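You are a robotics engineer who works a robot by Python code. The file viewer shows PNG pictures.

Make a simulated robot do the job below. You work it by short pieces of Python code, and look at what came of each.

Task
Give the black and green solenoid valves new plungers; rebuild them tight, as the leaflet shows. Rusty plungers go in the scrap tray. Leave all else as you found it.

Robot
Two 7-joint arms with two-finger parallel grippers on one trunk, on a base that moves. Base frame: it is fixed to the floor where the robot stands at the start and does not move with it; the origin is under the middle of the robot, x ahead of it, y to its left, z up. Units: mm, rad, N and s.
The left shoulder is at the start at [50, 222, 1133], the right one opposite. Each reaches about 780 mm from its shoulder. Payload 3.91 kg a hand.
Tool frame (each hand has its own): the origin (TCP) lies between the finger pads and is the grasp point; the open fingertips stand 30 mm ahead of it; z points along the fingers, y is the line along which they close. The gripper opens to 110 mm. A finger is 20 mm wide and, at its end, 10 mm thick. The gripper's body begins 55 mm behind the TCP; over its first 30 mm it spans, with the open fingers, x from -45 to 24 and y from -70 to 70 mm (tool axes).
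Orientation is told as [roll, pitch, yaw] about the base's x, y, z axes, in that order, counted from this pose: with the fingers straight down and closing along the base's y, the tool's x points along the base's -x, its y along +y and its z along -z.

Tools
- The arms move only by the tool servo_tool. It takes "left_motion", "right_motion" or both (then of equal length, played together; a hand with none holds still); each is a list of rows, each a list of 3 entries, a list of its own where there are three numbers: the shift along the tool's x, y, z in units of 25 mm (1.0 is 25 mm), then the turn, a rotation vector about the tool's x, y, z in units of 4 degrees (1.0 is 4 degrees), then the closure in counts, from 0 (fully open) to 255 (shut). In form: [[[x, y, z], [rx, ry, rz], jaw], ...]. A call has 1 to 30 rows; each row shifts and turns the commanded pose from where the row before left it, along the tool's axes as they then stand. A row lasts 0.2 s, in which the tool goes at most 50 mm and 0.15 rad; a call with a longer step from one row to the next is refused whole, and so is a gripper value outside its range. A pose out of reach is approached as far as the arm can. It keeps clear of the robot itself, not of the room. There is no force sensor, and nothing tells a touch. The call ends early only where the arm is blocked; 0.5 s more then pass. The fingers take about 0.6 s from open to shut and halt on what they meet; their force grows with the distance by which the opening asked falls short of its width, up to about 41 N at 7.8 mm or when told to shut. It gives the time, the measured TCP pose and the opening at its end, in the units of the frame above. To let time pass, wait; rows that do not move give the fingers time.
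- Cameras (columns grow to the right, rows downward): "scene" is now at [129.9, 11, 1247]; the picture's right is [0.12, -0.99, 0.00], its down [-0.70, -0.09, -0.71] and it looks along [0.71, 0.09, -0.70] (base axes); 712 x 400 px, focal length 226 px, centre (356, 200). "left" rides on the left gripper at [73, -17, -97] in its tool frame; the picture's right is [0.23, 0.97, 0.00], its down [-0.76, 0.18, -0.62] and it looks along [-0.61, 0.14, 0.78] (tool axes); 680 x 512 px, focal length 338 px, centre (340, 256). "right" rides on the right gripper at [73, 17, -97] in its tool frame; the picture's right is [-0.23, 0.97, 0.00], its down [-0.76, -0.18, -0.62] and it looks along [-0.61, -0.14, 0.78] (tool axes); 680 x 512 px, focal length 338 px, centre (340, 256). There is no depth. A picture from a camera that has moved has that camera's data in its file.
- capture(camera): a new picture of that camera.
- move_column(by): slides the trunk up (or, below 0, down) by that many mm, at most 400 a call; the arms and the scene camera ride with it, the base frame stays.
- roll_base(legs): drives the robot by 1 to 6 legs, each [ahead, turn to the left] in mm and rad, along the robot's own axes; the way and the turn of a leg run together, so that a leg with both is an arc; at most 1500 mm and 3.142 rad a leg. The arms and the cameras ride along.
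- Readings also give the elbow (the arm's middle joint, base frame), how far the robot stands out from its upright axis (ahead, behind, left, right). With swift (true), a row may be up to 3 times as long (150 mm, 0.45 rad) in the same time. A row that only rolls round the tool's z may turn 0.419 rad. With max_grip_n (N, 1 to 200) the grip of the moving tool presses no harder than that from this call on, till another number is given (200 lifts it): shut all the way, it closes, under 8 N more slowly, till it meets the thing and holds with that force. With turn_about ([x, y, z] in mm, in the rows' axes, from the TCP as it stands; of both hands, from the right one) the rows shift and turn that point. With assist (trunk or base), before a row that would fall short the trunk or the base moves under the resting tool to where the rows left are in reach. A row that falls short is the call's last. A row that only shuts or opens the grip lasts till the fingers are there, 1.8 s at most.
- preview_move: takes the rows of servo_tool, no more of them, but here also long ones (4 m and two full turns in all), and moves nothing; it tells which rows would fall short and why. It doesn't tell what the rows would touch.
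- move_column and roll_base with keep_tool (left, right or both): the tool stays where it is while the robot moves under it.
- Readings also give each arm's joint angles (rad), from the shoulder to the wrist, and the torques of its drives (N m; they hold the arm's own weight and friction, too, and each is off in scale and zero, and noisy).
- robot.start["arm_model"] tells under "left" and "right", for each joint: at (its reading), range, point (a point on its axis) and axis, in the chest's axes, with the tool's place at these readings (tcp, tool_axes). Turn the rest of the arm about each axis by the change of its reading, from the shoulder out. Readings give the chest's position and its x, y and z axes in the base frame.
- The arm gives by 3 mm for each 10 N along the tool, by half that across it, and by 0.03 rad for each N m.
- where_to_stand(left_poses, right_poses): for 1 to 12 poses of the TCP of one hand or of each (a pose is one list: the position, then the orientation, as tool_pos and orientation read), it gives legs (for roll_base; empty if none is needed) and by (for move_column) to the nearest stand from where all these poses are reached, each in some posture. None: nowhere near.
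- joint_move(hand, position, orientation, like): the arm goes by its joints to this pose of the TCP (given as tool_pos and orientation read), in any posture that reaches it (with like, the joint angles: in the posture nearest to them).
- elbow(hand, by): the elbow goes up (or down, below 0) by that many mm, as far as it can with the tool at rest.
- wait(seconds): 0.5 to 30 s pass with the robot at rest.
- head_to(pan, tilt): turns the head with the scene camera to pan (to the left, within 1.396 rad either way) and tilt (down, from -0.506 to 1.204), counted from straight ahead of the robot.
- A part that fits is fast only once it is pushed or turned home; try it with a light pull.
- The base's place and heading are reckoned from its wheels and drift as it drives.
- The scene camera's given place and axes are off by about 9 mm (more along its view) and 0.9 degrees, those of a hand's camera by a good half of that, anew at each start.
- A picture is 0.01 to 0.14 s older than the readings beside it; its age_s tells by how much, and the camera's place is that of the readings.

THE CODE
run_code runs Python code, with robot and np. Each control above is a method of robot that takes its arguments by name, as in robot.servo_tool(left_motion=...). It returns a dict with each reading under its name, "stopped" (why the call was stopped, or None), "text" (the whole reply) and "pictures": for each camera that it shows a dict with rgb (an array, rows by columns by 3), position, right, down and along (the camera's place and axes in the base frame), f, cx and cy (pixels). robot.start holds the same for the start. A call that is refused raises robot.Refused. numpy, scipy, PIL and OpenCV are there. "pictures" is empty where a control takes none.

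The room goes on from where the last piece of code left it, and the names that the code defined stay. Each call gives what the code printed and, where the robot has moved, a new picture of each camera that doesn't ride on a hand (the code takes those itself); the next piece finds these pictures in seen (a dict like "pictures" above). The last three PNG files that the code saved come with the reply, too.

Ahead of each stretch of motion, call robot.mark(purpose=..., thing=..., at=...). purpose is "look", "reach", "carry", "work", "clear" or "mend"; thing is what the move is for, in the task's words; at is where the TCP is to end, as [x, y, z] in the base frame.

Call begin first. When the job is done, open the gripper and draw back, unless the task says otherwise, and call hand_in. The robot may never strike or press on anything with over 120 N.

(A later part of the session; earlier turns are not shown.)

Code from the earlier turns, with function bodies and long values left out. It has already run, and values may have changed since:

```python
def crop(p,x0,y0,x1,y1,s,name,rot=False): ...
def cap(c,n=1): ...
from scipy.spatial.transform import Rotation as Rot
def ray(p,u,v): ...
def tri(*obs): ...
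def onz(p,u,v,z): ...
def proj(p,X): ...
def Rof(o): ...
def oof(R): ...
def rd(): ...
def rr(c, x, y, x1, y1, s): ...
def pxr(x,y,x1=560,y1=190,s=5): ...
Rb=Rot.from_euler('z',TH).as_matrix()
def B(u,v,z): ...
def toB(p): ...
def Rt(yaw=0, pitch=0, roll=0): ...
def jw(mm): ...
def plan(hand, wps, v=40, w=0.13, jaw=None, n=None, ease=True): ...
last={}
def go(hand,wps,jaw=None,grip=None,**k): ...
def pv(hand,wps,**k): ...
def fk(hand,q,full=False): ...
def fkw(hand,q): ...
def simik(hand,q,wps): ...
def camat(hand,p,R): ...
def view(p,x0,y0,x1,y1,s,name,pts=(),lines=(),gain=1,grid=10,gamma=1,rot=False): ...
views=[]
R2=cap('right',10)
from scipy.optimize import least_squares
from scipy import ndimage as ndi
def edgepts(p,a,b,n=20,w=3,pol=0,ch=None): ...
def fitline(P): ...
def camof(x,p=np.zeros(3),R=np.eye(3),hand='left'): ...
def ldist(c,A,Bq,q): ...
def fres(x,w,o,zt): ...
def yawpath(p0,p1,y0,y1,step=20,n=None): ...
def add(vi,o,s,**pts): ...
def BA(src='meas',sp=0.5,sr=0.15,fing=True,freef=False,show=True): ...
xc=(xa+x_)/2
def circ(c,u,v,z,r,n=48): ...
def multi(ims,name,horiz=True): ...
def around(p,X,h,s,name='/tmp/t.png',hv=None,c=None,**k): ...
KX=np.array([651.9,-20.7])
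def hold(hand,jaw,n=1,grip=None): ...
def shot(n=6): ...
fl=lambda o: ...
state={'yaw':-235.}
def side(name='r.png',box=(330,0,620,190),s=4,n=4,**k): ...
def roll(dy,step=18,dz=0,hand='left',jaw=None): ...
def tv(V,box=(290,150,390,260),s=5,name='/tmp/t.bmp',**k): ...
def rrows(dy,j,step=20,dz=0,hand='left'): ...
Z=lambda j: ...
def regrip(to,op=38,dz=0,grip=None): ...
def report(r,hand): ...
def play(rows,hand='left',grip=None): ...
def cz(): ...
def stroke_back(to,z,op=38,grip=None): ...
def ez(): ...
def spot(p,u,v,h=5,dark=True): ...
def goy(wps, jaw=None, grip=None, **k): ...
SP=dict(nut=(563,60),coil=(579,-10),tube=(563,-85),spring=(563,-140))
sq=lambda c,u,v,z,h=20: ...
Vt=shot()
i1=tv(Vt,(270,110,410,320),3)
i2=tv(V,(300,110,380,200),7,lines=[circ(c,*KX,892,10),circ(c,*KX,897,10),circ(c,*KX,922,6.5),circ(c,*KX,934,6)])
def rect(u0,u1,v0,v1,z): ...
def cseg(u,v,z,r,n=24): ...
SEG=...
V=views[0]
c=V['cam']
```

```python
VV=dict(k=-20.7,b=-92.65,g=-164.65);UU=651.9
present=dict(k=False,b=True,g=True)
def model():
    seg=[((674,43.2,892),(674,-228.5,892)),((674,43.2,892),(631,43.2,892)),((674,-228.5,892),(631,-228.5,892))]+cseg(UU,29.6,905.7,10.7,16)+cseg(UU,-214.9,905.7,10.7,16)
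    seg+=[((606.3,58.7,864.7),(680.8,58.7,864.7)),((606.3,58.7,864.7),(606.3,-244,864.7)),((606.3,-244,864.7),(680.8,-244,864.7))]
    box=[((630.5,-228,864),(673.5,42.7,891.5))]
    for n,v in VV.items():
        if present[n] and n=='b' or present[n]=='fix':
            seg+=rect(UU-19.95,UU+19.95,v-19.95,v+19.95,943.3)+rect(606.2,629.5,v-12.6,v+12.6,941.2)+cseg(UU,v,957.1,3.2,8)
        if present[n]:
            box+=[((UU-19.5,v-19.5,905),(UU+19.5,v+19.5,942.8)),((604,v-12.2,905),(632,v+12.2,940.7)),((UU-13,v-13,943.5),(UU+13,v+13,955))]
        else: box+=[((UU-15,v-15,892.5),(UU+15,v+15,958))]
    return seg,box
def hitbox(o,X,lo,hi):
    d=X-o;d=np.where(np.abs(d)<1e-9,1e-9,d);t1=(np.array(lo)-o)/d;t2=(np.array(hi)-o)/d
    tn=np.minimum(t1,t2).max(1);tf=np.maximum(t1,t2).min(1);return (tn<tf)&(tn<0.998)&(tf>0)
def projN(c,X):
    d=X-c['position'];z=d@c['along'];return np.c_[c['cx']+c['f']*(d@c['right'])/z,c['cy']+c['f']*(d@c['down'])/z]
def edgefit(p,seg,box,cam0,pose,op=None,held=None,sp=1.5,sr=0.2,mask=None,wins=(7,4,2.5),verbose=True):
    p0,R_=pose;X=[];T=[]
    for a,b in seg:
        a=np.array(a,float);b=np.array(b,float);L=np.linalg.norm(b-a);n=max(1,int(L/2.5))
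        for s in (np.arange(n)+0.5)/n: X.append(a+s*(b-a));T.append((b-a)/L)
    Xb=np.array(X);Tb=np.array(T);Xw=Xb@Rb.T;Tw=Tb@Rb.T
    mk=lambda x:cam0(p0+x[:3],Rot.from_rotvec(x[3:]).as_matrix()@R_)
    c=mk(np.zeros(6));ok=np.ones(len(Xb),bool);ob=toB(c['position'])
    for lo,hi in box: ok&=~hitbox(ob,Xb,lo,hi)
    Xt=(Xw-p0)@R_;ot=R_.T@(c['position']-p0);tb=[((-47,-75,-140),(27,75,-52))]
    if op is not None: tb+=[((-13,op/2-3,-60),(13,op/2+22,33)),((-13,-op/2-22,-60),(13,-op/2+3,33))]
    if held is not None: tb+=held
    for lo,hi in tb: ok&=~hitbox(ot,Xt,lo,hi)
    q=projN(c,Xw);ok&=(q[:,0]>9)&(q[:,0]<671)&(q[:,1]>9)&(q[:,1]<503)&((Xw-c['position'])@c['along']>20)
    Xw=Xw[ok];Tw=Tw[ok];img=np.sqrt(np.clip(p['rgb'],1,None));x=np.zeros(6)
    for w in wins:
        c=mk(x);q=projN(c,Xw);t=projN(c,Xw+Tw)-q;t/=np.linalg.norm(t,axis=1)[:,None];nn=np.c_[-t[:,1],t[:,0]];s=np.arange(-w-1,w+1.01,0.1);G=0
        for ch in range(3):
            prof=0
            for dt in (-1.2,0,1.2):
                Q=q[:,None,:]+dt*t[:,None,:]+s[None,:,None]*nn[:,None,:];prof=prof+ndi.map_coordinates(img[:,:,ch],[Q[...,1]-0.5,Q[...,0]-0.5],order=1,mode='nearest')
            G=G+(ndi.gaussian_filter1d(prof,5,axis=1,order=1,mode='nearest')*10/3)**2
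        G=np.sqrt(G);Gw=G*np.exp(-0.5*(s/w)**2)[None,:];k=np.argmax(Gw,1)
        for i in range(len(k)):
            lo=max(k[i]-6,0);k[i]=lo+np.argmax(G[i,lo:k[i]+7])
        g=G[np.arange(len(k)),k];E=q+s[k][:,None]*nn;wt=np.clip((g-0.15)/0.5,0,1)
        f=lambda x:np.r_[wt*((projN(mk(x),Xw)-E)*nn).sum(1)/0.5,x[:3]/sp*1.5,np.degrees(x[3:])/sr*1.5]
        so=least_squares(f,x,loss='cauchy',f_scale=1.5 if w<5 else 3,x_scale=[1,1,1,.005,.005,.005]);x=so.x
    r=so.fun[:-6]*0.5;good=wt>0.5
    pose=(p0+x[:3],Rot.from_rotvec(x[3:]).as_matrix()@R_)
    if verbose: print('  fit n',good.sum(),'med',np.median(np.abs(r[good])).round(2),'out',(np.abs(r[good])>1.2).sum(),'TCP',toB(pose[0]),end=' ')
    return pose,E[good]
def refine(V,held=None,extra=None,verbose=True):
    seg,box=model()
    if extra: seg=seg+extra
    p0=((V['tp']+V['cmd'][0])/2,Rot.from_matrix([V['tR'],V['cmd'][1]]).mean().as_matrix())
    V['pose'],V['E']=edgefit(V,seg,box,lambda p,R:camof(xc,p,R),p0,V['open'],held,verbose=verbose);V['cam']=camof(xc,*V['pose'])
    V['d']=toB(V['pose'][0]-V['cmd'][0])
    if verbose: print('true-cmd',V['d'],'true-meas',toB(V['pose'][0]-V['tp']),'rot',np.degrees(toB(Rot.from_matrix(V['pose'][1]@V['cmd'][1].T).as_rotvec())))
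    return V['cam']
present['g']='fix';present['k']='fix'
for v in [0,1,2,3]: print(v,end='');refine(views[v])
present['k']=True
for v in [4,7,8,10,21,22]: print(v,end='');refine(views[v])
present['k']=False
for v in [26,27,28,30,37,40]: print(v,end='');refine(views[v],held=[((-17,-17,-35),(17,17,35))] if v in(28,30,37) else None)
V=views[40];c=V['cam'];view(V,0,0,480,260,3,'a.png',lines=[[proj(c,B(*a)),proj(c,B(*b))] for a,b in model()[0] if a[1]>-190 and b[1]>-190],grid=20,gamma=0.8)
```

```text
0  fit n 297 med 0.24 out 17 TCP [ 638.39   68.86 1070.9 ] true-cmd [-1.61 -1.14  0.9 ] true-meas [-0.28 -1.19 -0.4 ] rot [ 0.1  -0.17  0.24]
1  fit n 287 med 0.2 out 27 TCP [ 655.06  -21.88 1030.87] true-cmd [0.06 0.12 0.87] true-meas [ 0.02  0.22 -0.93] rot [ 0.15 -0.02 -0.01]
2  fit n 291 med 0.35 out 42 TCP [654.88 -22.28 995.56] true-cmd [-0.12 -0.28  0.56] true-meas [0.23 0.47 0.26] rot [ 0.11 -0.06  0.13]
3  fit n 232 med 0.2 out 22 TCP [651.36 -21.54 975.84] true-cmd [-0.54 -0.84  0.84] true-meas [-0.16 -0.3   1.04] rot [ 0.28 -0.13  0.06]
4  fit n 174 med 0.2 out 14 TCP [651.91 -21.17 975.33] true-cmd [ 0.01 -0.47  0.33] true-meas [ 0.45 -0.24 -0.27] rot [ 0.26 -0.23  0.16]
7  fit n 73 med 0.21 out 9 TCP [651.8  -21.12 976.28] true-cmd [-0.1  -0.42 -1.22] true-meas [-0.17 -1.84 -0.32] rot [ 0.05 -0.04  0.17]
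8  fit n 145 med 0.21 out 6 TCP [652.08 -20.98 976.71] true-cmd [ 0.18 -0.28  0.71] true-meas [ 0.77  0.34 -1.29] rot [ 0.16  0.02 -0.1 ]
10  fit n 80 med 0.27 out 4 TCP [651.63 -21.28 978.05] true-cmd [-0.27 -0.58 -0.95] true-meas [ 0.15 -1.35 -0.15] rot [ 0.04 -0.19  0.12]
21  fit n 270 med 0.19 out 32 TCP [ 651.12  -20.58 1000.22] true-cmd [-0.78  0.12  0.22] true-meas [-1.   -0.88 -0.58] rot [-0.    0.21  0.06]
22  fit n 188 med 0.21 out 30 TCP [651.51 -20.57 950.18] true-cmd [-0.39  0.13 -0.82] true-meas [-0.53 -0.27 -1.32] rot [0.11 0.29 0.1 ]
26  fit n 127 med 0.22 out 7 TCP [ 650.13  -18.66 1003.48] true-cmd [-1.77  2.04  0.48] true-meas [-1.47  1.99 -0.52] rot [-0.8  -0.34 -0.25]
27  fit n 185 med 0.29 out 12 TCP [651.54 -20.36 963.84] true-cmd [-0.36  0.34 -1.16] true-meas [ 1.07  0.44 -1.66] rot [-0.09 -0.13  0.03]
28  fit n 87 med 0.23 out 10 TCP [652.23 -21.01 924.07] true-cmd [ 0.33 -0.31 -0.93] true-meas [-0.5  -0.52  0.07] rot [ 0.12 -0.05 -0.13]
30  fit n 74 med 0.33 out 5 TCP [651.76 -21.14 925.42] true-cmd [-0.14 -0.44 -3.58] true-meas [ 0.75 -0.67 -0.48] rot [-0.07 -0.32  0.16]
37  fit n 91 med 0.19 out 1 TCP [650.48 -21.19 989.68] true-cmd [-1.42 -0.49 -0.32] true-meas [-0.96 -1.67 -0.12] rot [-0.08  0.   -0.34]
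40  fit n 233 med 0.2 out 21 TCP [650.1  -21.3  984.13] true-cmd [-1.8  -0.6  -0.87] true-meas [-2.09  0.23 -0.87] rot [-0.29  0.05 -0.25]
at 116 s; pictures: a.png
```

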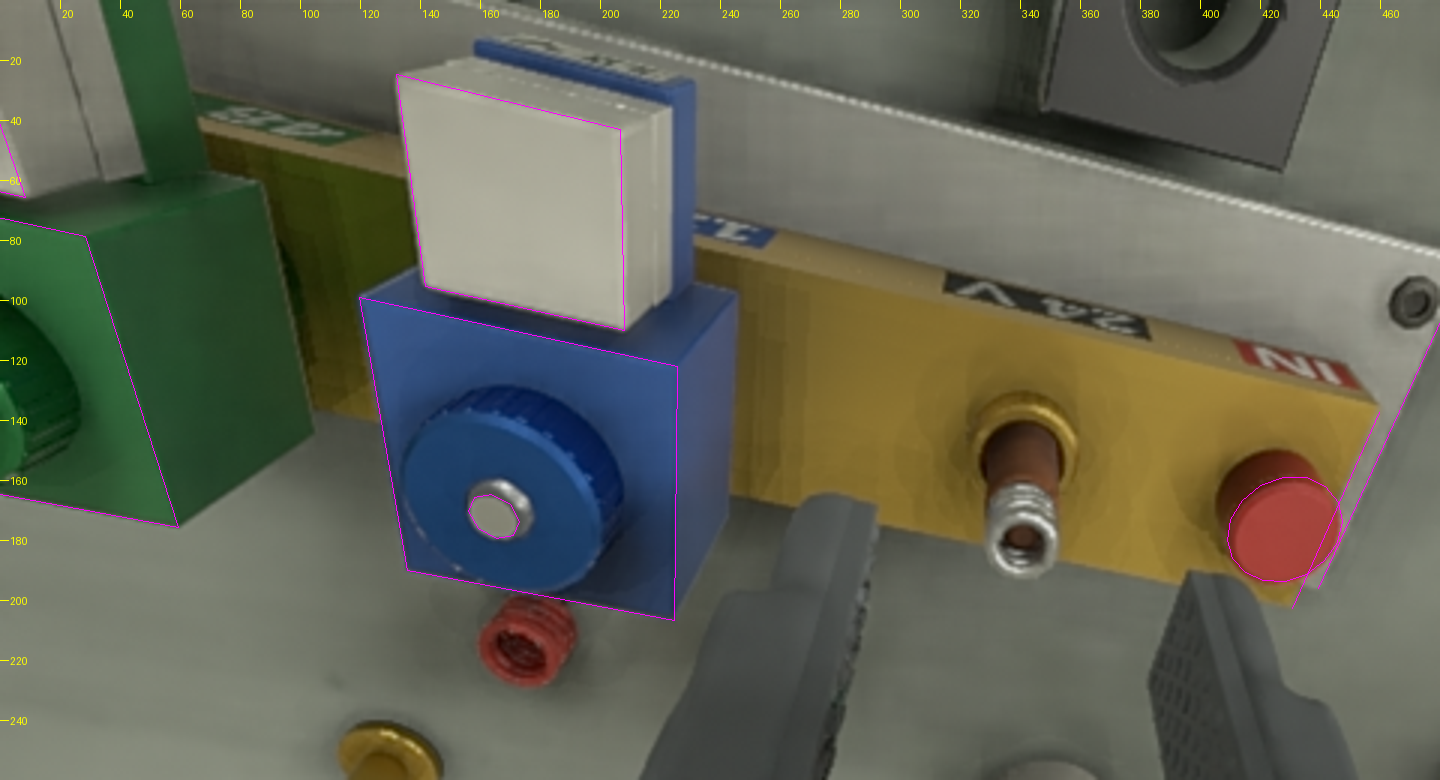

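```python
KX=np.array([651.9,-21.0]);VV['k']=-21.0
def rawcam(p,R): return dict(position=p,right=R[:,0],down=R[:,1],along=R[:,2],f=337.8,cx=340,cy=256)
def Rcam(p): return Rot.from_matrix(np.c_[p['right'],p['down'],p['along']]).as_matrix()
Sd=last['side']
def rpx(x,y): return (620-x/5,160-y/5)
pts3=[(UU,-92.65,957.1),(UU,-164.65,957.1),(UU+20,-184.6,943.3),(UU-20,-184.6,943.3),(606.2,-177.2,941.2),(606.3,58.7,864.7),(UU+20,-112.6,943.3),(UU,-21,957.1),(606.2,-105.1,941.2),(UU,-214.9,905.7),(680.8,-244,864.7)]
pts2=[rpx(*a) for a in [(617,110),(880,145),(1032,158),(915,288),(790,388),(100,488),(765,124),(388,79),(500,330),(1137,388),(1366,482)]]
f=lambda x:np.r_[np.ravel([proj(rawcam(R2['position']+x[:3],Rot.from_rotvec(x[3:]).as_matrix()@Rcam(R2)),B(*a))-b for a,b in zip(pts3,pts2)]),x[:3]/8]
so=least_squares(f,np.zeros(6),loss='soft_l1');print(so.x[:3],np.degrees(so.x[3:]),so.fun)
RP=(R2['position']+so.x[:3],Rot.from_rotvec(so.x[3:]).as_matrix()@Rcam(R2))
def sidefit(p):
    seg,box=model();p['pose'],_=edgefit(p,seg,box,rawcam,RP,sp=2,sr=0.3,wins=(4,2.5,2));p['cam']=rawcam(*p['pose']);return p['cam']
cs=sidefit(Sd)
V=views[40];c=V['cam']
L=lambda c:[circ(c,*KX,892,10),circ(c,*KX,897,10),circ(c,*KX,923,6.5),circ(c,*KX,935,6)]
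multi([tv(V,(310,120,370,200),8,lines=L(c)),view(Sd,510,80,570,150,9,'/tmp/t.bmp',rot=True,lines=L(cs))],'a.png')
```

```text
[-8.09 -1.29  2.22] [-0.02  0.29 -0.17] [ 0.45  0.11 -0.04 -0.17  0.01  0.59  0.32  0.35 -0.35 -0.43 -0.43 -0.57  0.05  0.94  0.02  0.13  0.05  0.37 -0.81 -2.41  0.75 -0.05 -1.01 -0.16  0.28]
  fit n 379 med 0.28 out 46 TCP [ 425.23 -395.33 1148.45]
at 116 s; pictures: a.png
```

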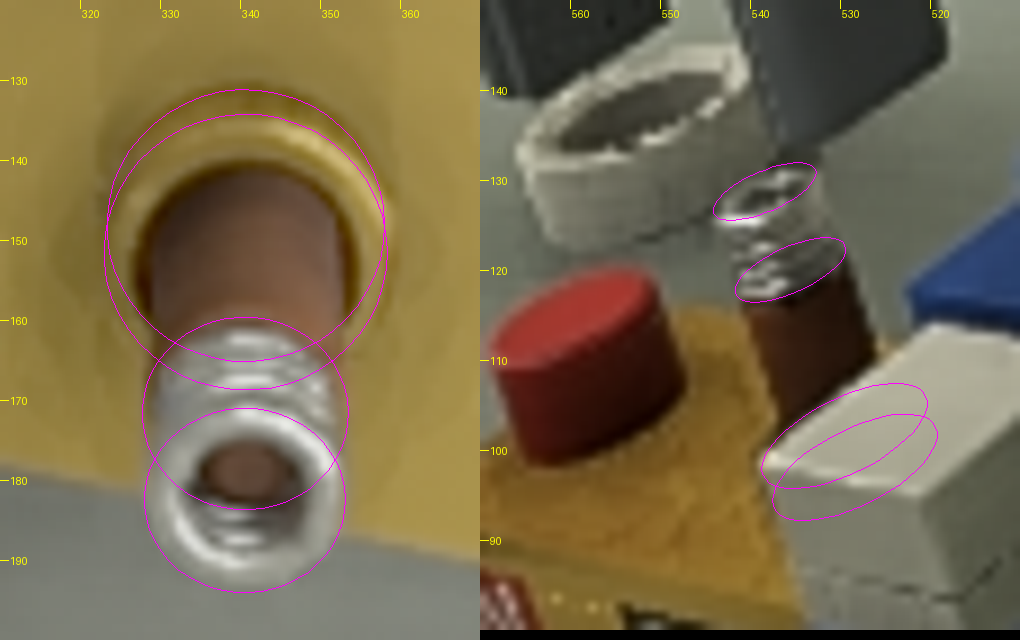

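```python
robot.mark(purpose="reach",thing="spring of the black valve",at=B(*KX,956).tolist())
goy([(KX[0]+0.7,KX[1],956,0,12)],jaw=jw(24))
V=shot();c=refine(V)
multi([tv(V,(295,135,385,235),6,lines=L(c)),side('/tmp/t.bmp',(505,85,575,160),8,n=6)],'a.png')
```

```text
t 117.1 B [651.52 -21.24 955.5 ] err [-1.08 -0.24 -0.5 ] rot [-0.17  0.17 -0.23] open 23.3 stop None q2,7 0.272 1.538 tau [13.12, 1.12, 6.8, -1.18, -0.12, 0.1, 0.01]
view 41
  fit n 210 med 0.3 out 34 TCP [650.75 -21.7  954.71] true-cmd [-1.85 -0.7  -1.29] true-meas [-0.76 -0.46 -0.79] rot [-0.02  0.25 -0.22]
at 117 s; pictures: scene, a.png
```

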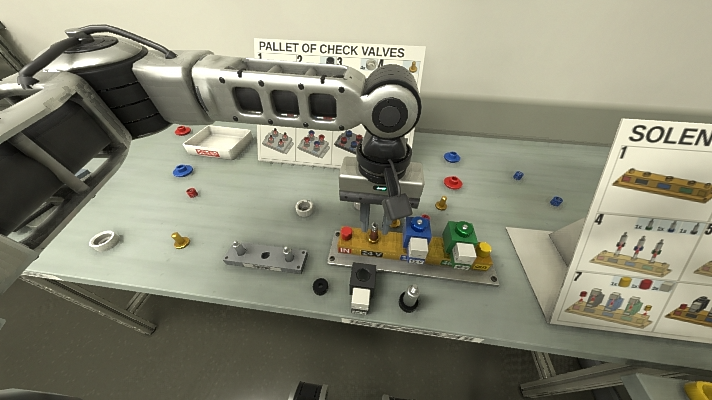

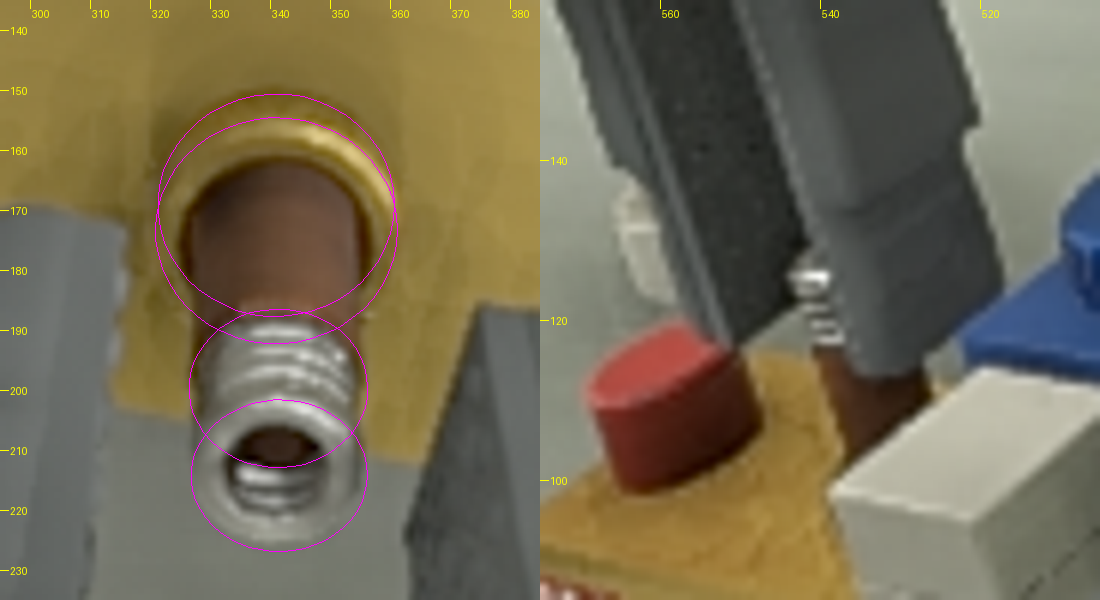

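```python
hold('left',255,grip=10);V=shot();Vs0=V;c=refine(V,held=[((-7,-7,15),(7,7,35))]);SB=(300,140,380,240)
i1=tv(V,SB,5,lines=L(c))
robot.mark(purpose="carry",thing="spring of the black valve",at=B(*SP['spring'],891).tolist())
goy([(KX[0]+0.7,KX[1],985,0,8)])
V=shot();c=refine(V,held=[((-7,-7,15),(7,7,35))])
multi([i1,tv(V,SB,5),side('/tmp/t.bmp',(505,85,575,170),6,n=6)],'a.png')
```

```text
t 118.3 B [651.31 -21.31 955.6 ] err [-1.29 -0.31 -0.4 ] rot [-0.17  0.17 -0.23] open 11.9 stop None q2,7 0.272 1.538 tau [13.06, 0.91, 6.77, -1.55, -0.09, -0.01, 0.01]
view 42
  fit n 222 med 0.3 out 38 TCP [650.71 -21.79 954.62] true-cmd [-1.89 -0.79 -1.38] true-meas [-0.6  -0.48 -0.98] rot [-0.09  0.23 -0.25]
t 119.6 B [651.58 -20.74 984.7 ] err [-1.02  0.26 -0.3 ] rot [-0.17  0.06 -0.23] open 11.8 stop None q2,7 0.272 1.532 tau [12.86, 0.74, 6.73, -2.13, -0.02, -0.08, -0.06]
view 43
  fit n 260 med 0.21 out 21 TCP [650.3  -21.41 984.54] true-cmd [-2.3  -0.41 -0.46] true-meas [-1.28 -0.67 -0.16] rot [-0.3  -0.01 -0.24]
at 120 s; pictures: scene, a.png
```

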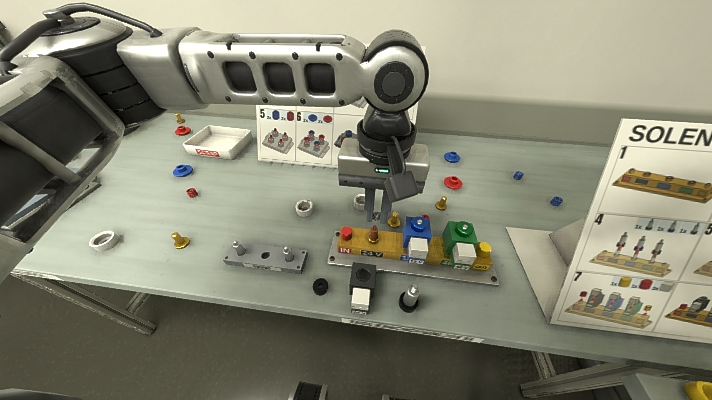

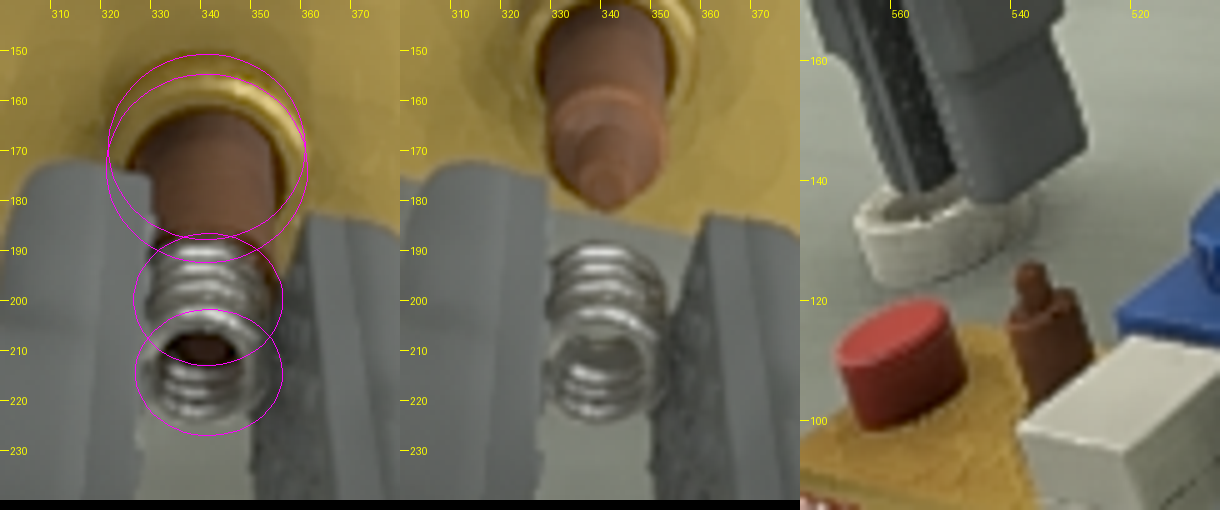

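```python
path=[(575,-125,985,0,35),(*SP['spring'],965,0,30),(*SP['spring'],902,0,30),(*SP['spring'],890.3,0,4)]
r=goy(path,preview=True)
if 'every row' in r['text']:
    goy(path);V=shot();c=refine(V,held=[((-7,-7,15),(7,7,35))])
    multi([tv(V,SB,5),tv(V,(100,60,600,340),2)],'a.png')
```

```text
11 every row is in reach
t 122.0 B [ 556.06 -144.87  891.7 ] err [-1.94  0.13  1.4 ] rot [-0.17  0.17 -0.23] open 11.8 stop None q2,7 -0.182 1.871 tau [9.8, 0.51, 5.7, -1.36, -0.24, 0.21, -0.01]
view 44
numpy/_core/fromnumeric.py:3860: RuntimeWarning: Mean of empty slice.
  return _methods._mean(a, axis=axis, dtype=dtype,
numpy/_core/_methods.py:144: RuntimeWarning: invalid value encountered in scalar divide
  ret = ret.dtype.type(ret / rcount)
  fit n 0 med nan out 0 TCP [ 557.03 -144.93  891.  ] true-cmd [-0.97  0.07  0.7 ] true-meas [ 0.97 -0.07 -0.7 ] rot [-0.09  0.09 -0.11]
at 122 s; pictures: scene, a.png
```

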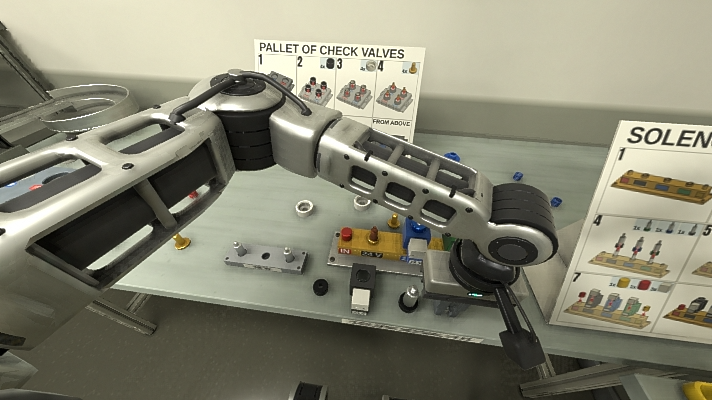

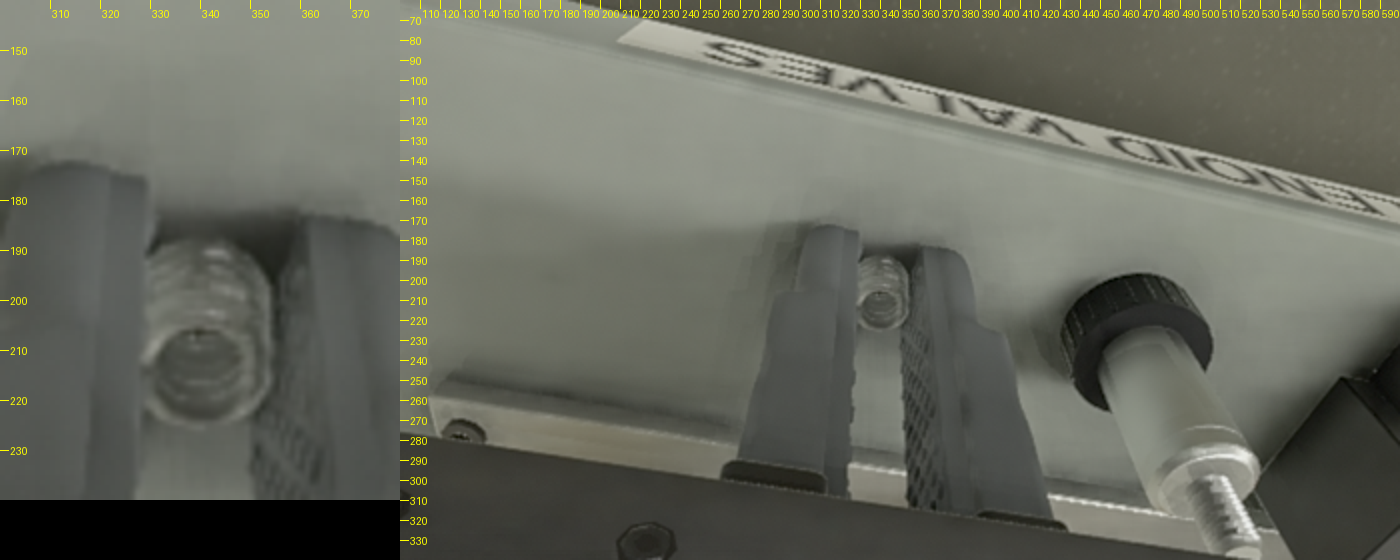

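```python
robot.mark(purpose="clear",thing="spring of the black valve",at=B(*SP['spring'],960).tolist())
hold('left',jw(24));Vsp=shot();i1=tv(Vsp,SB,5)
robot.mark(purpose="reach",thing="rusty plunger of the black valve",at=B(*KX,938).tolist())
goy([(*SP['spring'],962,0,25),(580,-120,988,0,35),(KX[0]+1.3,KX[1]+0.4,985,0,35),(KX[0]+1.3,KX[1]+0.4,939,0,15)])
V=shot();c=refine(V)
L2=lambda c,K:[circ(c,*K,892,10),circ(c,*K,897,10),circ(c,*K,923,6.5),circ(c,*K,931,2.7)]
multi([i1,tv(V,(300,140,380,250),5,lines=L2(c,KX))],'a.png')
L1c=camof(xc,np.array([687.7,323.2,1162.2]),Rof([0,-0.002,0.132]));R2c=rawcam(*RP)
l1=lambda x,y:(680-x/2,512-y/2);r2=lambda x,y:(680-x/2,360-y/2)
X,e=tri((L1c,*l1(507,543)),(R2c,*r2(231,331)));print('near right rim',toB(X),e)
for n,q in dict(farL=(408,397),farR=(572,428),nearR=(507,543)).items(): print(n,toB(onz(L1c,*l1(*q),X[2])))
print('nearL',toB(onz(R2c,*r2(160,322),X[2])))
print('leaflet2 corner',toB(onz(L1c,*l1(612,580),859.5)),'blue cap',toB(onz(L1c,*l1(328,626),863)))
print('leaflet1 front-left',toB(onz(R2c,*r2(697,690),900)))
```

```text
t 122.6 B [ 555.47 -145.5   890.8 ] err [-2.53 -0.5   0.5 ] rot [-0.11  0.   -0.29] open 23.7 stop None q2,7 -0.185 1.869 tau [10.97, 1.2, 6.88, -0.94, -0.12, 0.08, 0.03]
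view 45
t 125.5 B [650.62 -20.42 939.3 ] err [-2.58  0.18  0.3 ] rot [-0.11  0.   -0.29] open 23.7 stop None q2,7 0.271 1.538 tau [12.93, 1.12, 6.63, -1.05, -0.15, 0.04, 0.05]
view 46
  fit n 196 med 0.32 out 31 TCP [651.2  -21.45 938.27] true-cmd [-2.   -0.85 -0.73] true-meas [ 0.58 -1.03 -1.03] rot [ 0.55  0.36 -0.21]
near right rim [892.12 393.47 888.53] [0.8, 0.8]
farL [1014.37  529.38  888.53]
farR [1009.79  386.25  888.53]
nearR [893.01 393.3  888.53]
nearL [903.81 547.05 888.53]
leaflet2 corner [897.93 322.51 859.5 ] blue cap [818.47 495.57 863.  ]
leaflet1 front-left [ 607.86 -294.01  900.  ]
at 125 s; pictures: scene, a.png
```

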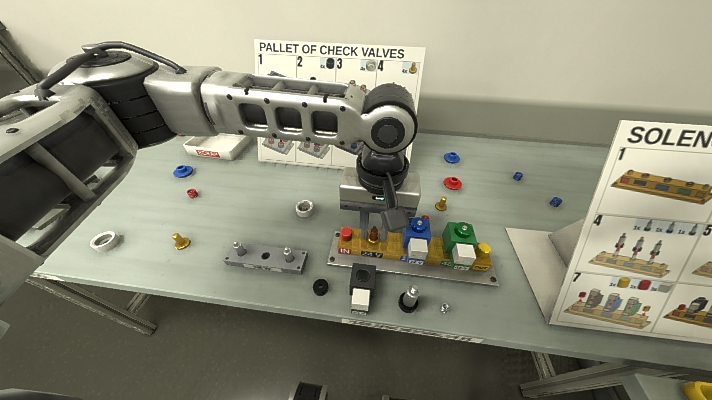

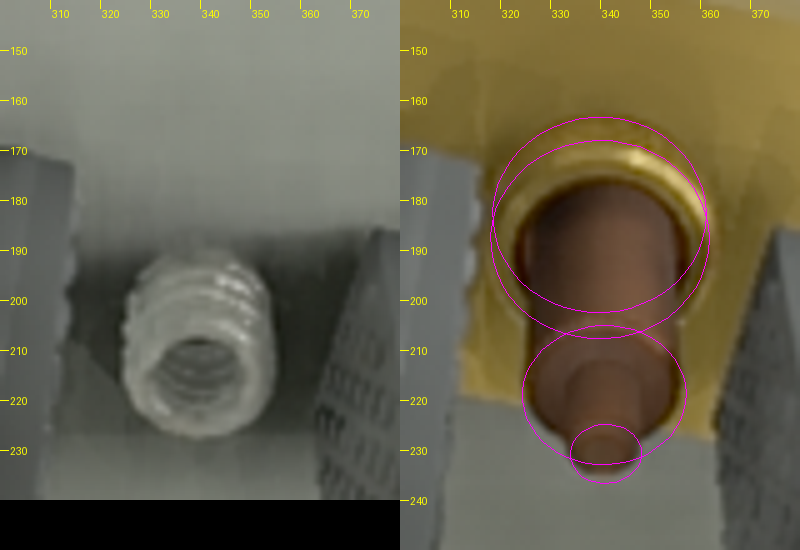

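```python
hold('left',255,grip=15);V=shot();Vp0=V;HP=[((-7,-7,0),(7,7,55))];c=refine(V,held=HP);PB=(300,130,380,250)
i1=tv(V,PB,5,lines=L2(c,KX))
robot.mark(purpose="carry",thing="rusty plunger of the black valve",at=B(925,440,908).tolist())
goy([(KX[0]+1.3,KX[1]+0.4,955,0,5),(KX[0]+1.3,KX[1]+0.4,995,0,20)])
V=shot();Vp1=V;c=refine(V,held=HP)
Sd=cap('right',8);cs=sidefit(Sd)
tp=toB(V['pose'][0]);dz=tp[2]-toB(Vp0['pose'][0])[2];K2=KX+tp[:2]-toB(Vp0['pose'][0])[:2];print(dz)
Lp=lambda c:[circ(c,*K2,887+dz,6),circ(c,*KX,897,10),circ(c,*KX,897,7),circ(c,*KX,892,10)]
multi([i1,tv(V,(300,110,380,250),5,lines=Lp(c)),view(Sd,505,85,575,175,8,'/tmp/t.bmp',rot=True,lines=Lp(cs))],'a.png')
```

```text
t 126.6 B [650.6  -20.52 939.2 ] err [-2.6   0.08  0.2 ] rot [-0.11  0.   -0.29] open 11.9 stop None q2,7 0.271 1.538 tau [13.01, 0.94, 6.85, -1.25, -0.06, -0.01, -0.04]
view 47
  fit n 207 med 0.36 out 35 TCP [651.17 -21.49 938.2 ] true-cmd [-2.03 -0.89 -0.8 ] true-meas [ 0.56 -0.97 -1.  ] rot [ 0.54  0.29 -0.19]
t 128.4 B [651.97 -20.89 995.5 ] err [-1.23 -0.29  0.5 ] rot [-0.11  0.   -0.29] open 11.9 stop None q2,7 0.269 1.529 tau [13.03, 1.69, 6.56, -1.97, -0.08, -0.06, -0.04]
view 48
  fit n 269 med 0.21 out 29 TCP [650.72 -21.43 994.8 ] true-cmd [-2.48 -0.83 -0.2 ] true-meas [-1.25 -0.53 -0.7 ] rot [-0.09  0.03 -0.27]
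  fit n 379 med 0.21 out 41 TCP [ 425.16 -395.53 1148.33] 56.59949236905368
at 128 s; pictures: scene, a.png
```

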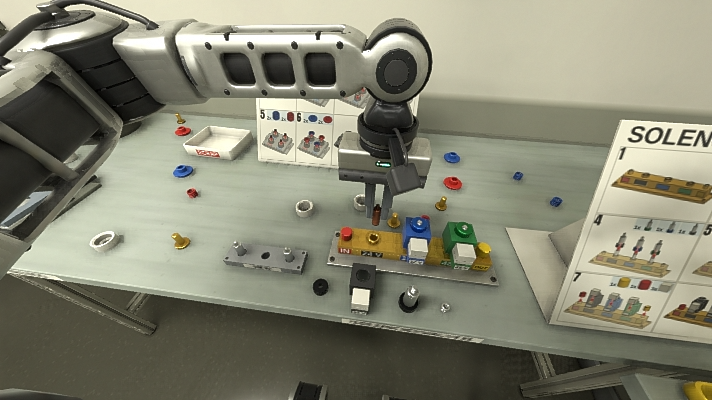

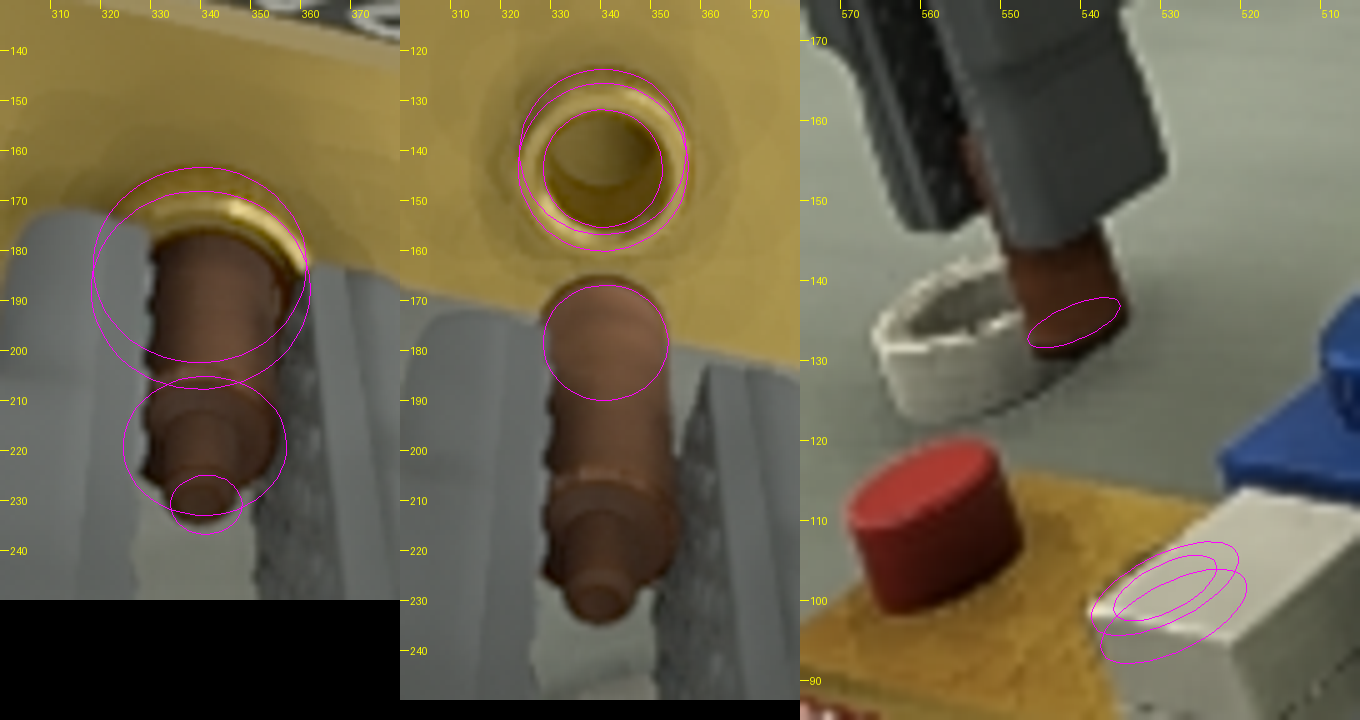

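```python
w=[(B(680,90,1010),Rt(5,5)),(B(820,350,1000),Rt(16,28)),(B(905,432,955),Rt(20,40))]
r=pv('left',w+[(B(925,440,910),Rt(20,40))],v=45)
if 'every row' in r['text']:
    go('left',w,v=45);V=shot();c=V['cam']
    rim=[proj(c,B(*a,888.5)) for a in [(893,393),(1010,386),(1014,529),(900,540),(893,393)]]
    view(V,100,0,600,340,2,'a.png',lines=[rim],pts=[proj(c,B(957,452,862))],grid=50)
```

```text
15 every row is in reach
t 131.5 B [905.17 429.77 956.2 ] err [ 0.17 -2.23  1.2 ] rot [-0.02  0.06 -0.52] open 11.9 stop None q2,7 1.0 0.775 tau [13.57, 1.33, 7.21, -1.39, -0.51, 0.56, 0.01]
view 49
at 131 s; pictures: scene, a.png
```

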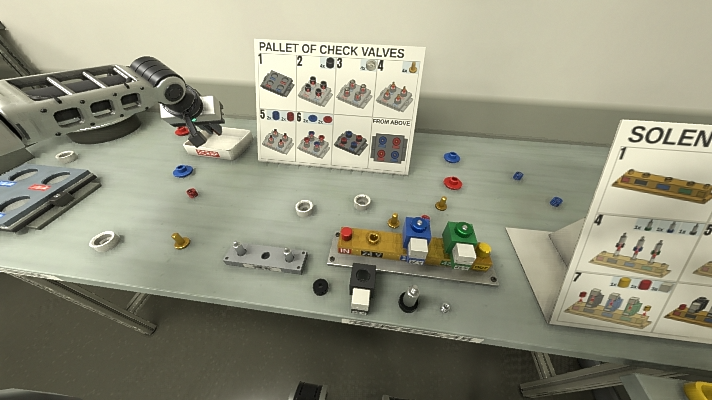

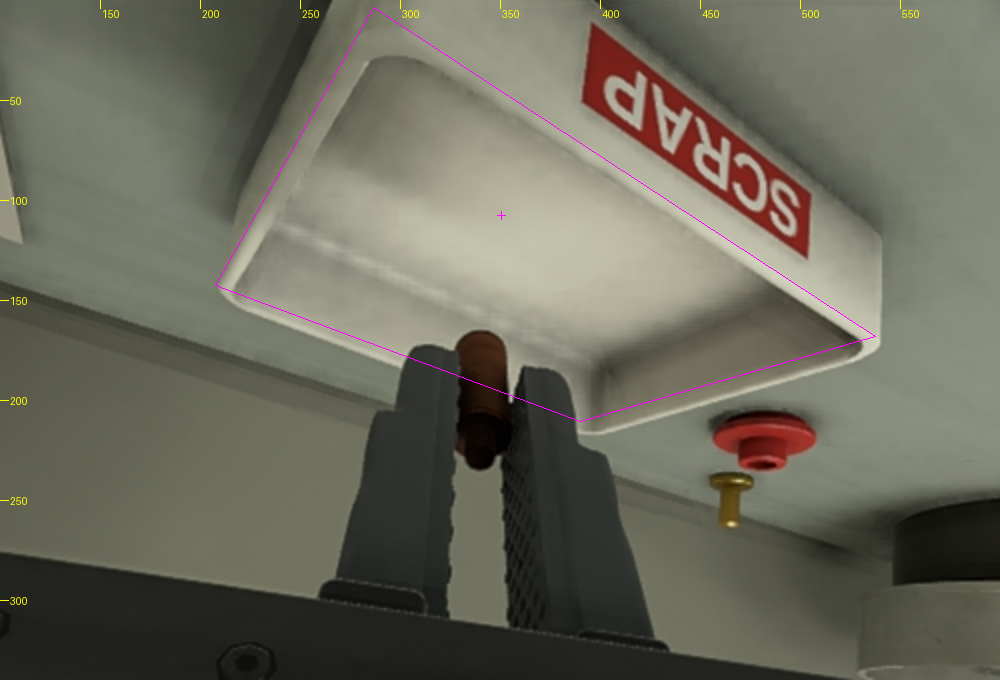

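```python
go('left',[(B(930,438,911),Rt(20,40))],v=18)
robot.mark(purpose="clear",thing="rusty plunger of the black valve",at=B(900,428,960).tolist())
hold('left',jw(30),n=1);i1=tv(shot(3),(200,60,480,300),2)
c0=views[0]['cam']
for z in (872,876,880): print(z,[toB(onz(c0,*q,z))[:2] for q in [(422.5,65),(476.5,79),(529,93)]])
for z in (900,905,910): print(z,[toB(onz(c0,*q,z))[:2] for q in [(431.5,73.7),(549.3,104.8)]])
i1.save('a.png')
```

```text
t 132.7 B [930.21 436.33 911.4 ] err [ 0.21 -1.67  0.4 ] rot [ 0.02  0.08 -0.31] open 11.9 stop None q2,7 0.892 0.723 tau [14.41, 2.19, 6.16, -1.52, -0.47, 0.6, 0.02]
t 133.2 B [930.32 436.41 911.3 ] err [ 0.32 -1.59  0.3 ] rot [ 0.02  0.08 -0.31] open 30.0 stop None q2,7 0.892 0.723 tau [15.12, 2.13, 6.38, -1.01, -0.42, 0.45, 0.02]
view 50
872 [array([602.16, 126.62]), array([601.75, 172.17]), array([601.6 , 218.78])]
876 [array([601.7 , 125.61]), array([601.3 , 170.55]), array([601.15, 216.54])]
880 [array([601.24, 124.61]), array([600.85, 168.94]), array([600.7 , 214.29])]
900 [array([602.65, 127.9 ]), array([602.37, 222.67])]
905 [array([602.01, 126.49]), array([601.73, 219.5 ])]
910 [array([601.37, 125.08]), array([601.1 , 216.32])]
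at 133 s; pictures: scene, a.png
```

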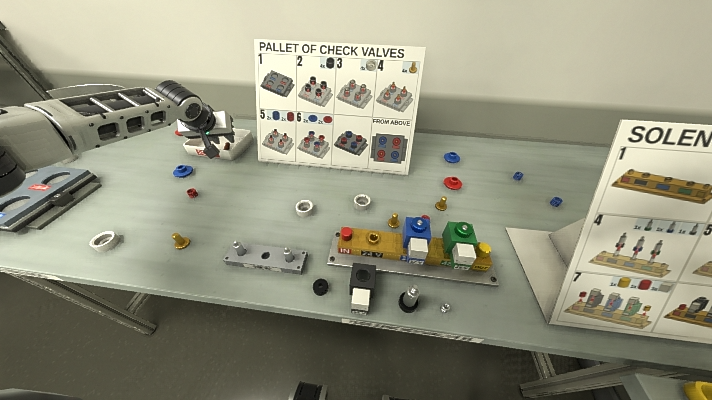

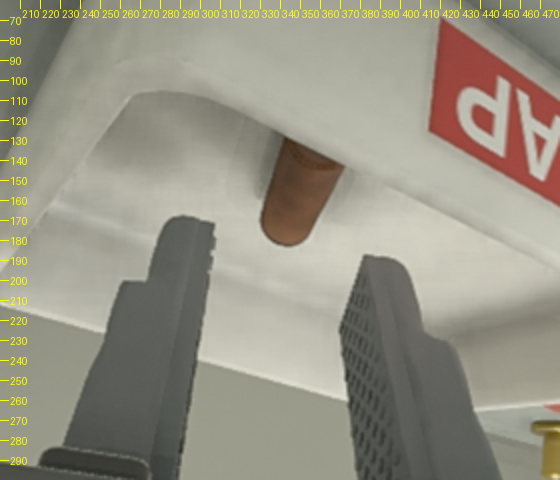

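```python
robot.mark(purpose="reach",thing="new plunger",at=B(602,126,925).tolist())
w=[(B(895,425,965),Rt(20,38),25),(B(700,220,990),Rt(6,10)),(B(603,126,975),Rt(0,0))]
go('left',w,v=45,jaw=jw(26));state['yaw']=0
V=shot();c=refine(V)
view(V,280,90,600,250,4,'a.png',grid=10,gamma=0.8)
```

```text
t 136.3 B [602.43 125.33 976.3 ] err [-0.57 -0.67  1.3 ] rot [ 0.23  0.06 -0.34] open 26.0 stop None q2,7 0.815 1.442 tau [9.98, 0.17, 5.77, -2.07, 0.03, 0.09, -0.04]
view 51
  fit n 131 med 0.67 out 39 TCP [607.58 133.23 970.97] true-cmd [ 4.58  7.23 -4.03] true-meas [ 5.15  7.9  -5.33] rot [-3.67  0.6  -3.48]
at 136 s; pictures: scene, a.png
```

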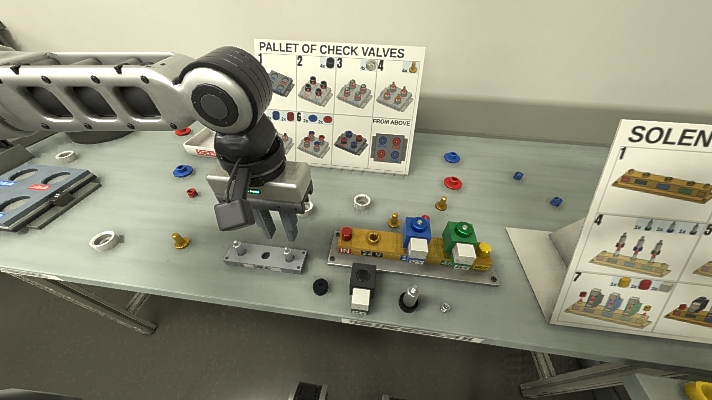

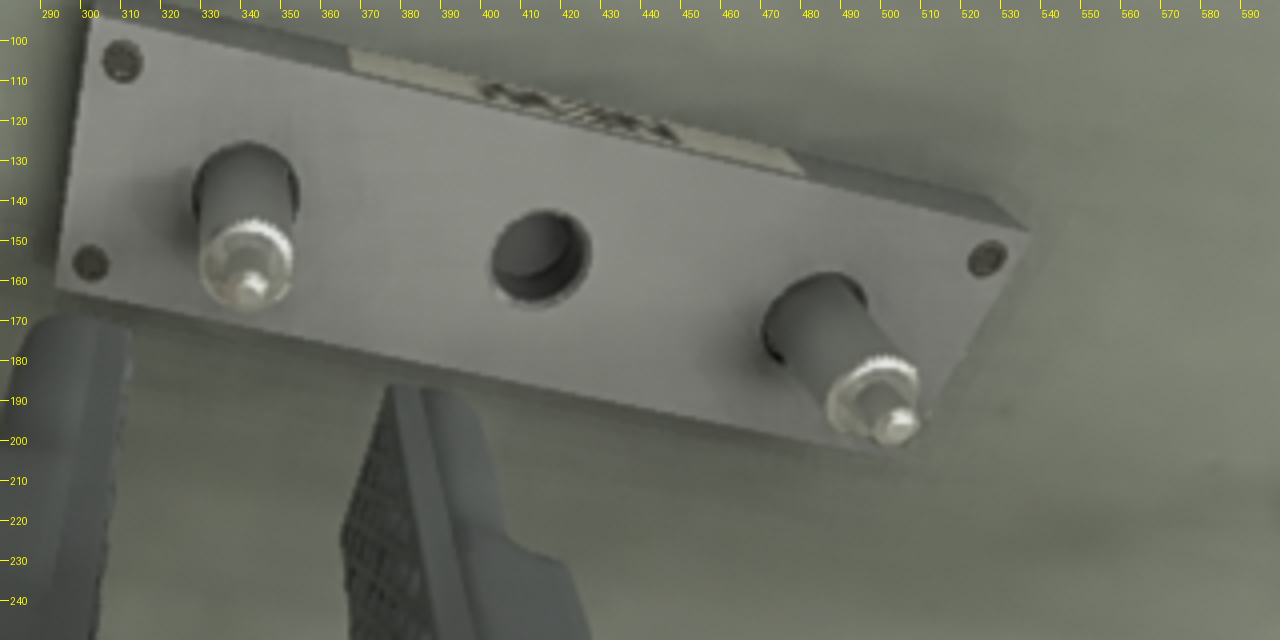

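```python
import inspect,types
_ls=least_squares
def robfit(f,x,nprior,fs):
    # Cauchy weights on the edge residuals only; the pose prior stays quadratic
    for it in range(6):
        r=f(x);w=np.r_[1/np.sqrt(1+(r[:-nprior]/fs)**2),np.ones(nprior)*2]
        x=_ls(lambda y:w*f(y),x,x_scale=[1,1,1,.005,.005,.005],max_nfev=5).x
    return types.SimpleNamespace(x=x,fun=f(x))
def least_squares(f,x,**k):
    if k.get('loss')=='cauchy': return robfit(f,x,6,k['f_scale'])
    return _ls(f,x,**k)
V=views[51];c=refine(V);refine(views[46]);refine(views[48],held=HP)
V['pose']=((V['tp']+V['cmd'][0])/2,Rot.from_matrix([V['tR'],V['cmd'][1]]).mean().as_matrix());c=V['cam']=camof(xc,*V['pose'])
a0=lambda x,y:(370+x/6,10+y/6);a1=lambda x,y:(280+x/4,90+y/4)
for n,(p,q) in dict(s1=((197,152),(123,61)),s2=((120,414),(91,263)),s3=((1157,420),(987,258)),hole=((640,416),(540,259)),pin1=((370,384),(249,293)),pin2=((1077,572),(897,425)),sh1=((353,368),(246,266)),sh2=((1040,553),(873,400))).items():
    X,e=tri((c0,*a0(*p)),(c,*a1(*q)));print(n,toB(X),e)
Sd=cap('right',6);cs=sidefit(Sd)
view(Sd,600,50,680,130,7,'a.png',rot=True,lines=[circ(cs,601.5,125.5,z,r) for z,r in [(875,7),(901,6),(908,2.7)]])
```

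```text
fit n 113 med 0.31 out 29 TCP [602.08 125.11 975.57] true-cmd [-0.92 -0.89  0.57] true-meas [-0.35 -0.21 -0.73] rot [ 0.06  0.04 -0.31]
  fit n 196 med 0.46 out 25 TCP [650.93 -21.15 938.34] true-cmd [-2.27 -0.55 -0.66] true-meas [ 0.31 -0.73 -0.96] rot [ 0.1   0.13 -0.24]
  fit n 269 med 0.21 out 28 TCP [650.71 -21.45 994.79] true-cmd [-2.49 -0.85 -0.21] true-meas [-1.25 -0.55 -0.71] rot [-0.08  0.03 -0.26]
s1 [587.47 105.33 872.96] [0.5, 0.5]
s2 [617.28 105.29 873.55] [0.6, 0.6]
s3 [586.77 238.6  874.66] [0.5, 0.5]
hole [602.01 172.48 873.18] [0.5, 0.5]
pin1 [602.06 126.28 908.39] [0.6, 0.6]
pin2 [601.53 217.71 908.89] [0.3, 0.3]
sh1 [601.98 125.97 900.05] [0.6, 0.6]
sh2 [601.49 216.58 901.99] [0.5, 0.5]
  fit n 379 med 0.26 out 41 TCP [ 424.96 -396.01 1147.58]
at 136 s; pictures: a.png
```

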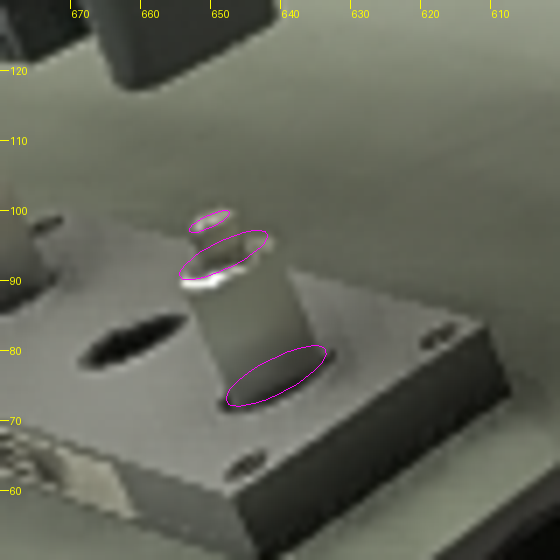

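```python
goy([(602.7,126.5,916.3,0,20)])
V=shot();i0=tv(V,(300,130,380,250),4)
hold('left',255,grip=15);V=shot();i1=tv(V,(300,130,380,250),4)
robot.mark(purpose="carry",thing="new plunger",at=B(*KX,938).tolist())
goy([(602.7,126.5,935,0,6),(605,122,975,0,25),(KX[0]+1.5,KX[1]+0.6,982,0,35),(KX[0]+1.5,KX[1]+0.6,957,0,12)])
V=shot();c=refine(V,held=HP)
def tcirc(x,y,z,r,n=32): return [proj(camof(xc),np.array([x+r*np.cos(a),y+r*np.sin(a),z])) for a in np.linspace(0,2*np.pi,n+1)]
i2=tv(V,(305,135,375,245),7,lines=[circ(c,*KX,897,10),circ(c,*KX,897,7),tcirc(0,0,53,6),tcirc(0,0,15.5,6),tcirc(0,0,8,2.5)])
multi([i0,i1,i2],'a.png')
```

```text
t 137.4 B [602.01 125.98 915.6 ] err [-0.69 -0.52 -0.7 ] rot [ 0.11  0.06 -0.34] open 26.0 stop None q2,7 0.815 1.449 tau [10.17, 0.42, 5.77, -0.82, -0.07, 0.01, 0.02]
view 52
t 138.8 B [601.82 126.11 917.1 ] err [-0.88 -0.39  0.8 ] rot [ 0.11  0.06 -0.34] open 12.1 stop None q2,7 0.815 1.45 tau [10.39, 1.1, 6.0, -0.77, -0.08, 0.03, -0.01]
view 53
t 141.8 B [651.58 -22.36 957.9 ] err [-1.82 -1.96  0.9 ] rot [ 0.    0.34 -0.17] open 0.0 stop None q2,7 0.269 1.532 tau [12.67, 1.01, 6.77, -1.33, -0.12, 0.06, 0.04]
view 54
  fit n 230 med 0.39 out 33 TCP [651.55 -22.28 956.28] true-cmd [-1.85 -1.88 -0.72] true-meas [-0.03  0.07 -1.62] rot [ 0.    0.33 -0.22]
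at 142 s; pictures: scene, a.png
```

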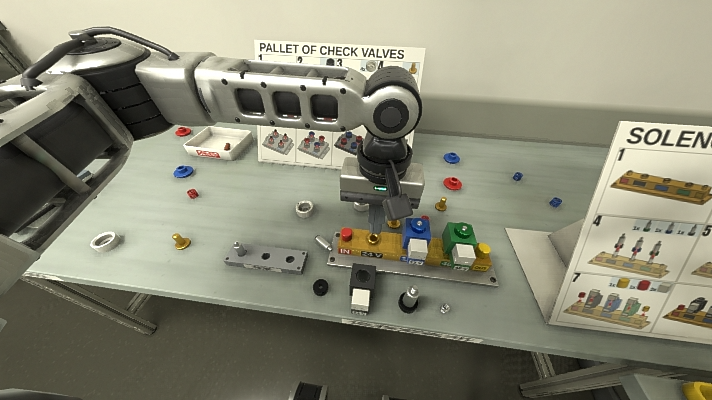

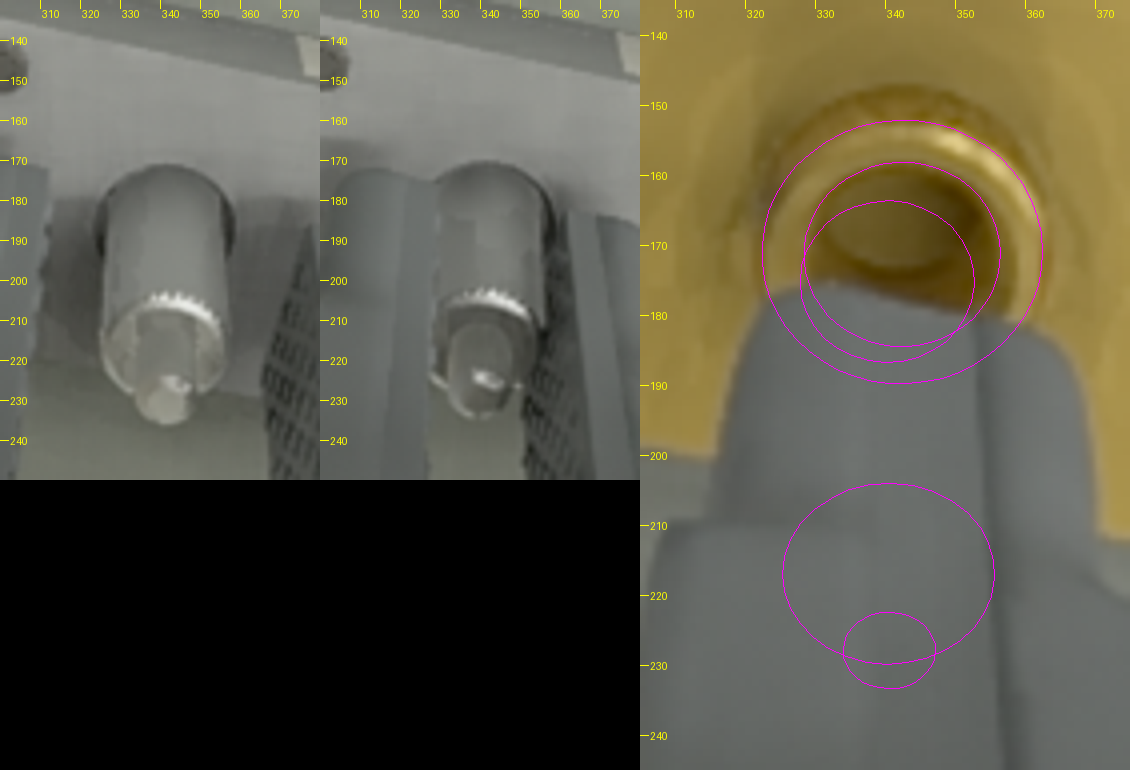

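```python
V=views[54];Sd=cap('right',8);cs=sidefit(Sd);S2=cap('scene',8)
multi([view(V,400,80,640,280,3,'/tmp/t.bmp',grid=20,gamma=0.8),view(Sd,560,50,680,150,6,'/tmp/t.bmp',rot=True)],'a.png')
view(S2,215,195,395,320,7,'b.png',grid=20)
```

```text
fit n 379 med 0.27 out 42 TCP [ 424.9  -396.18 1147.64]
at 142 s; pictures: a.png, b.png
```

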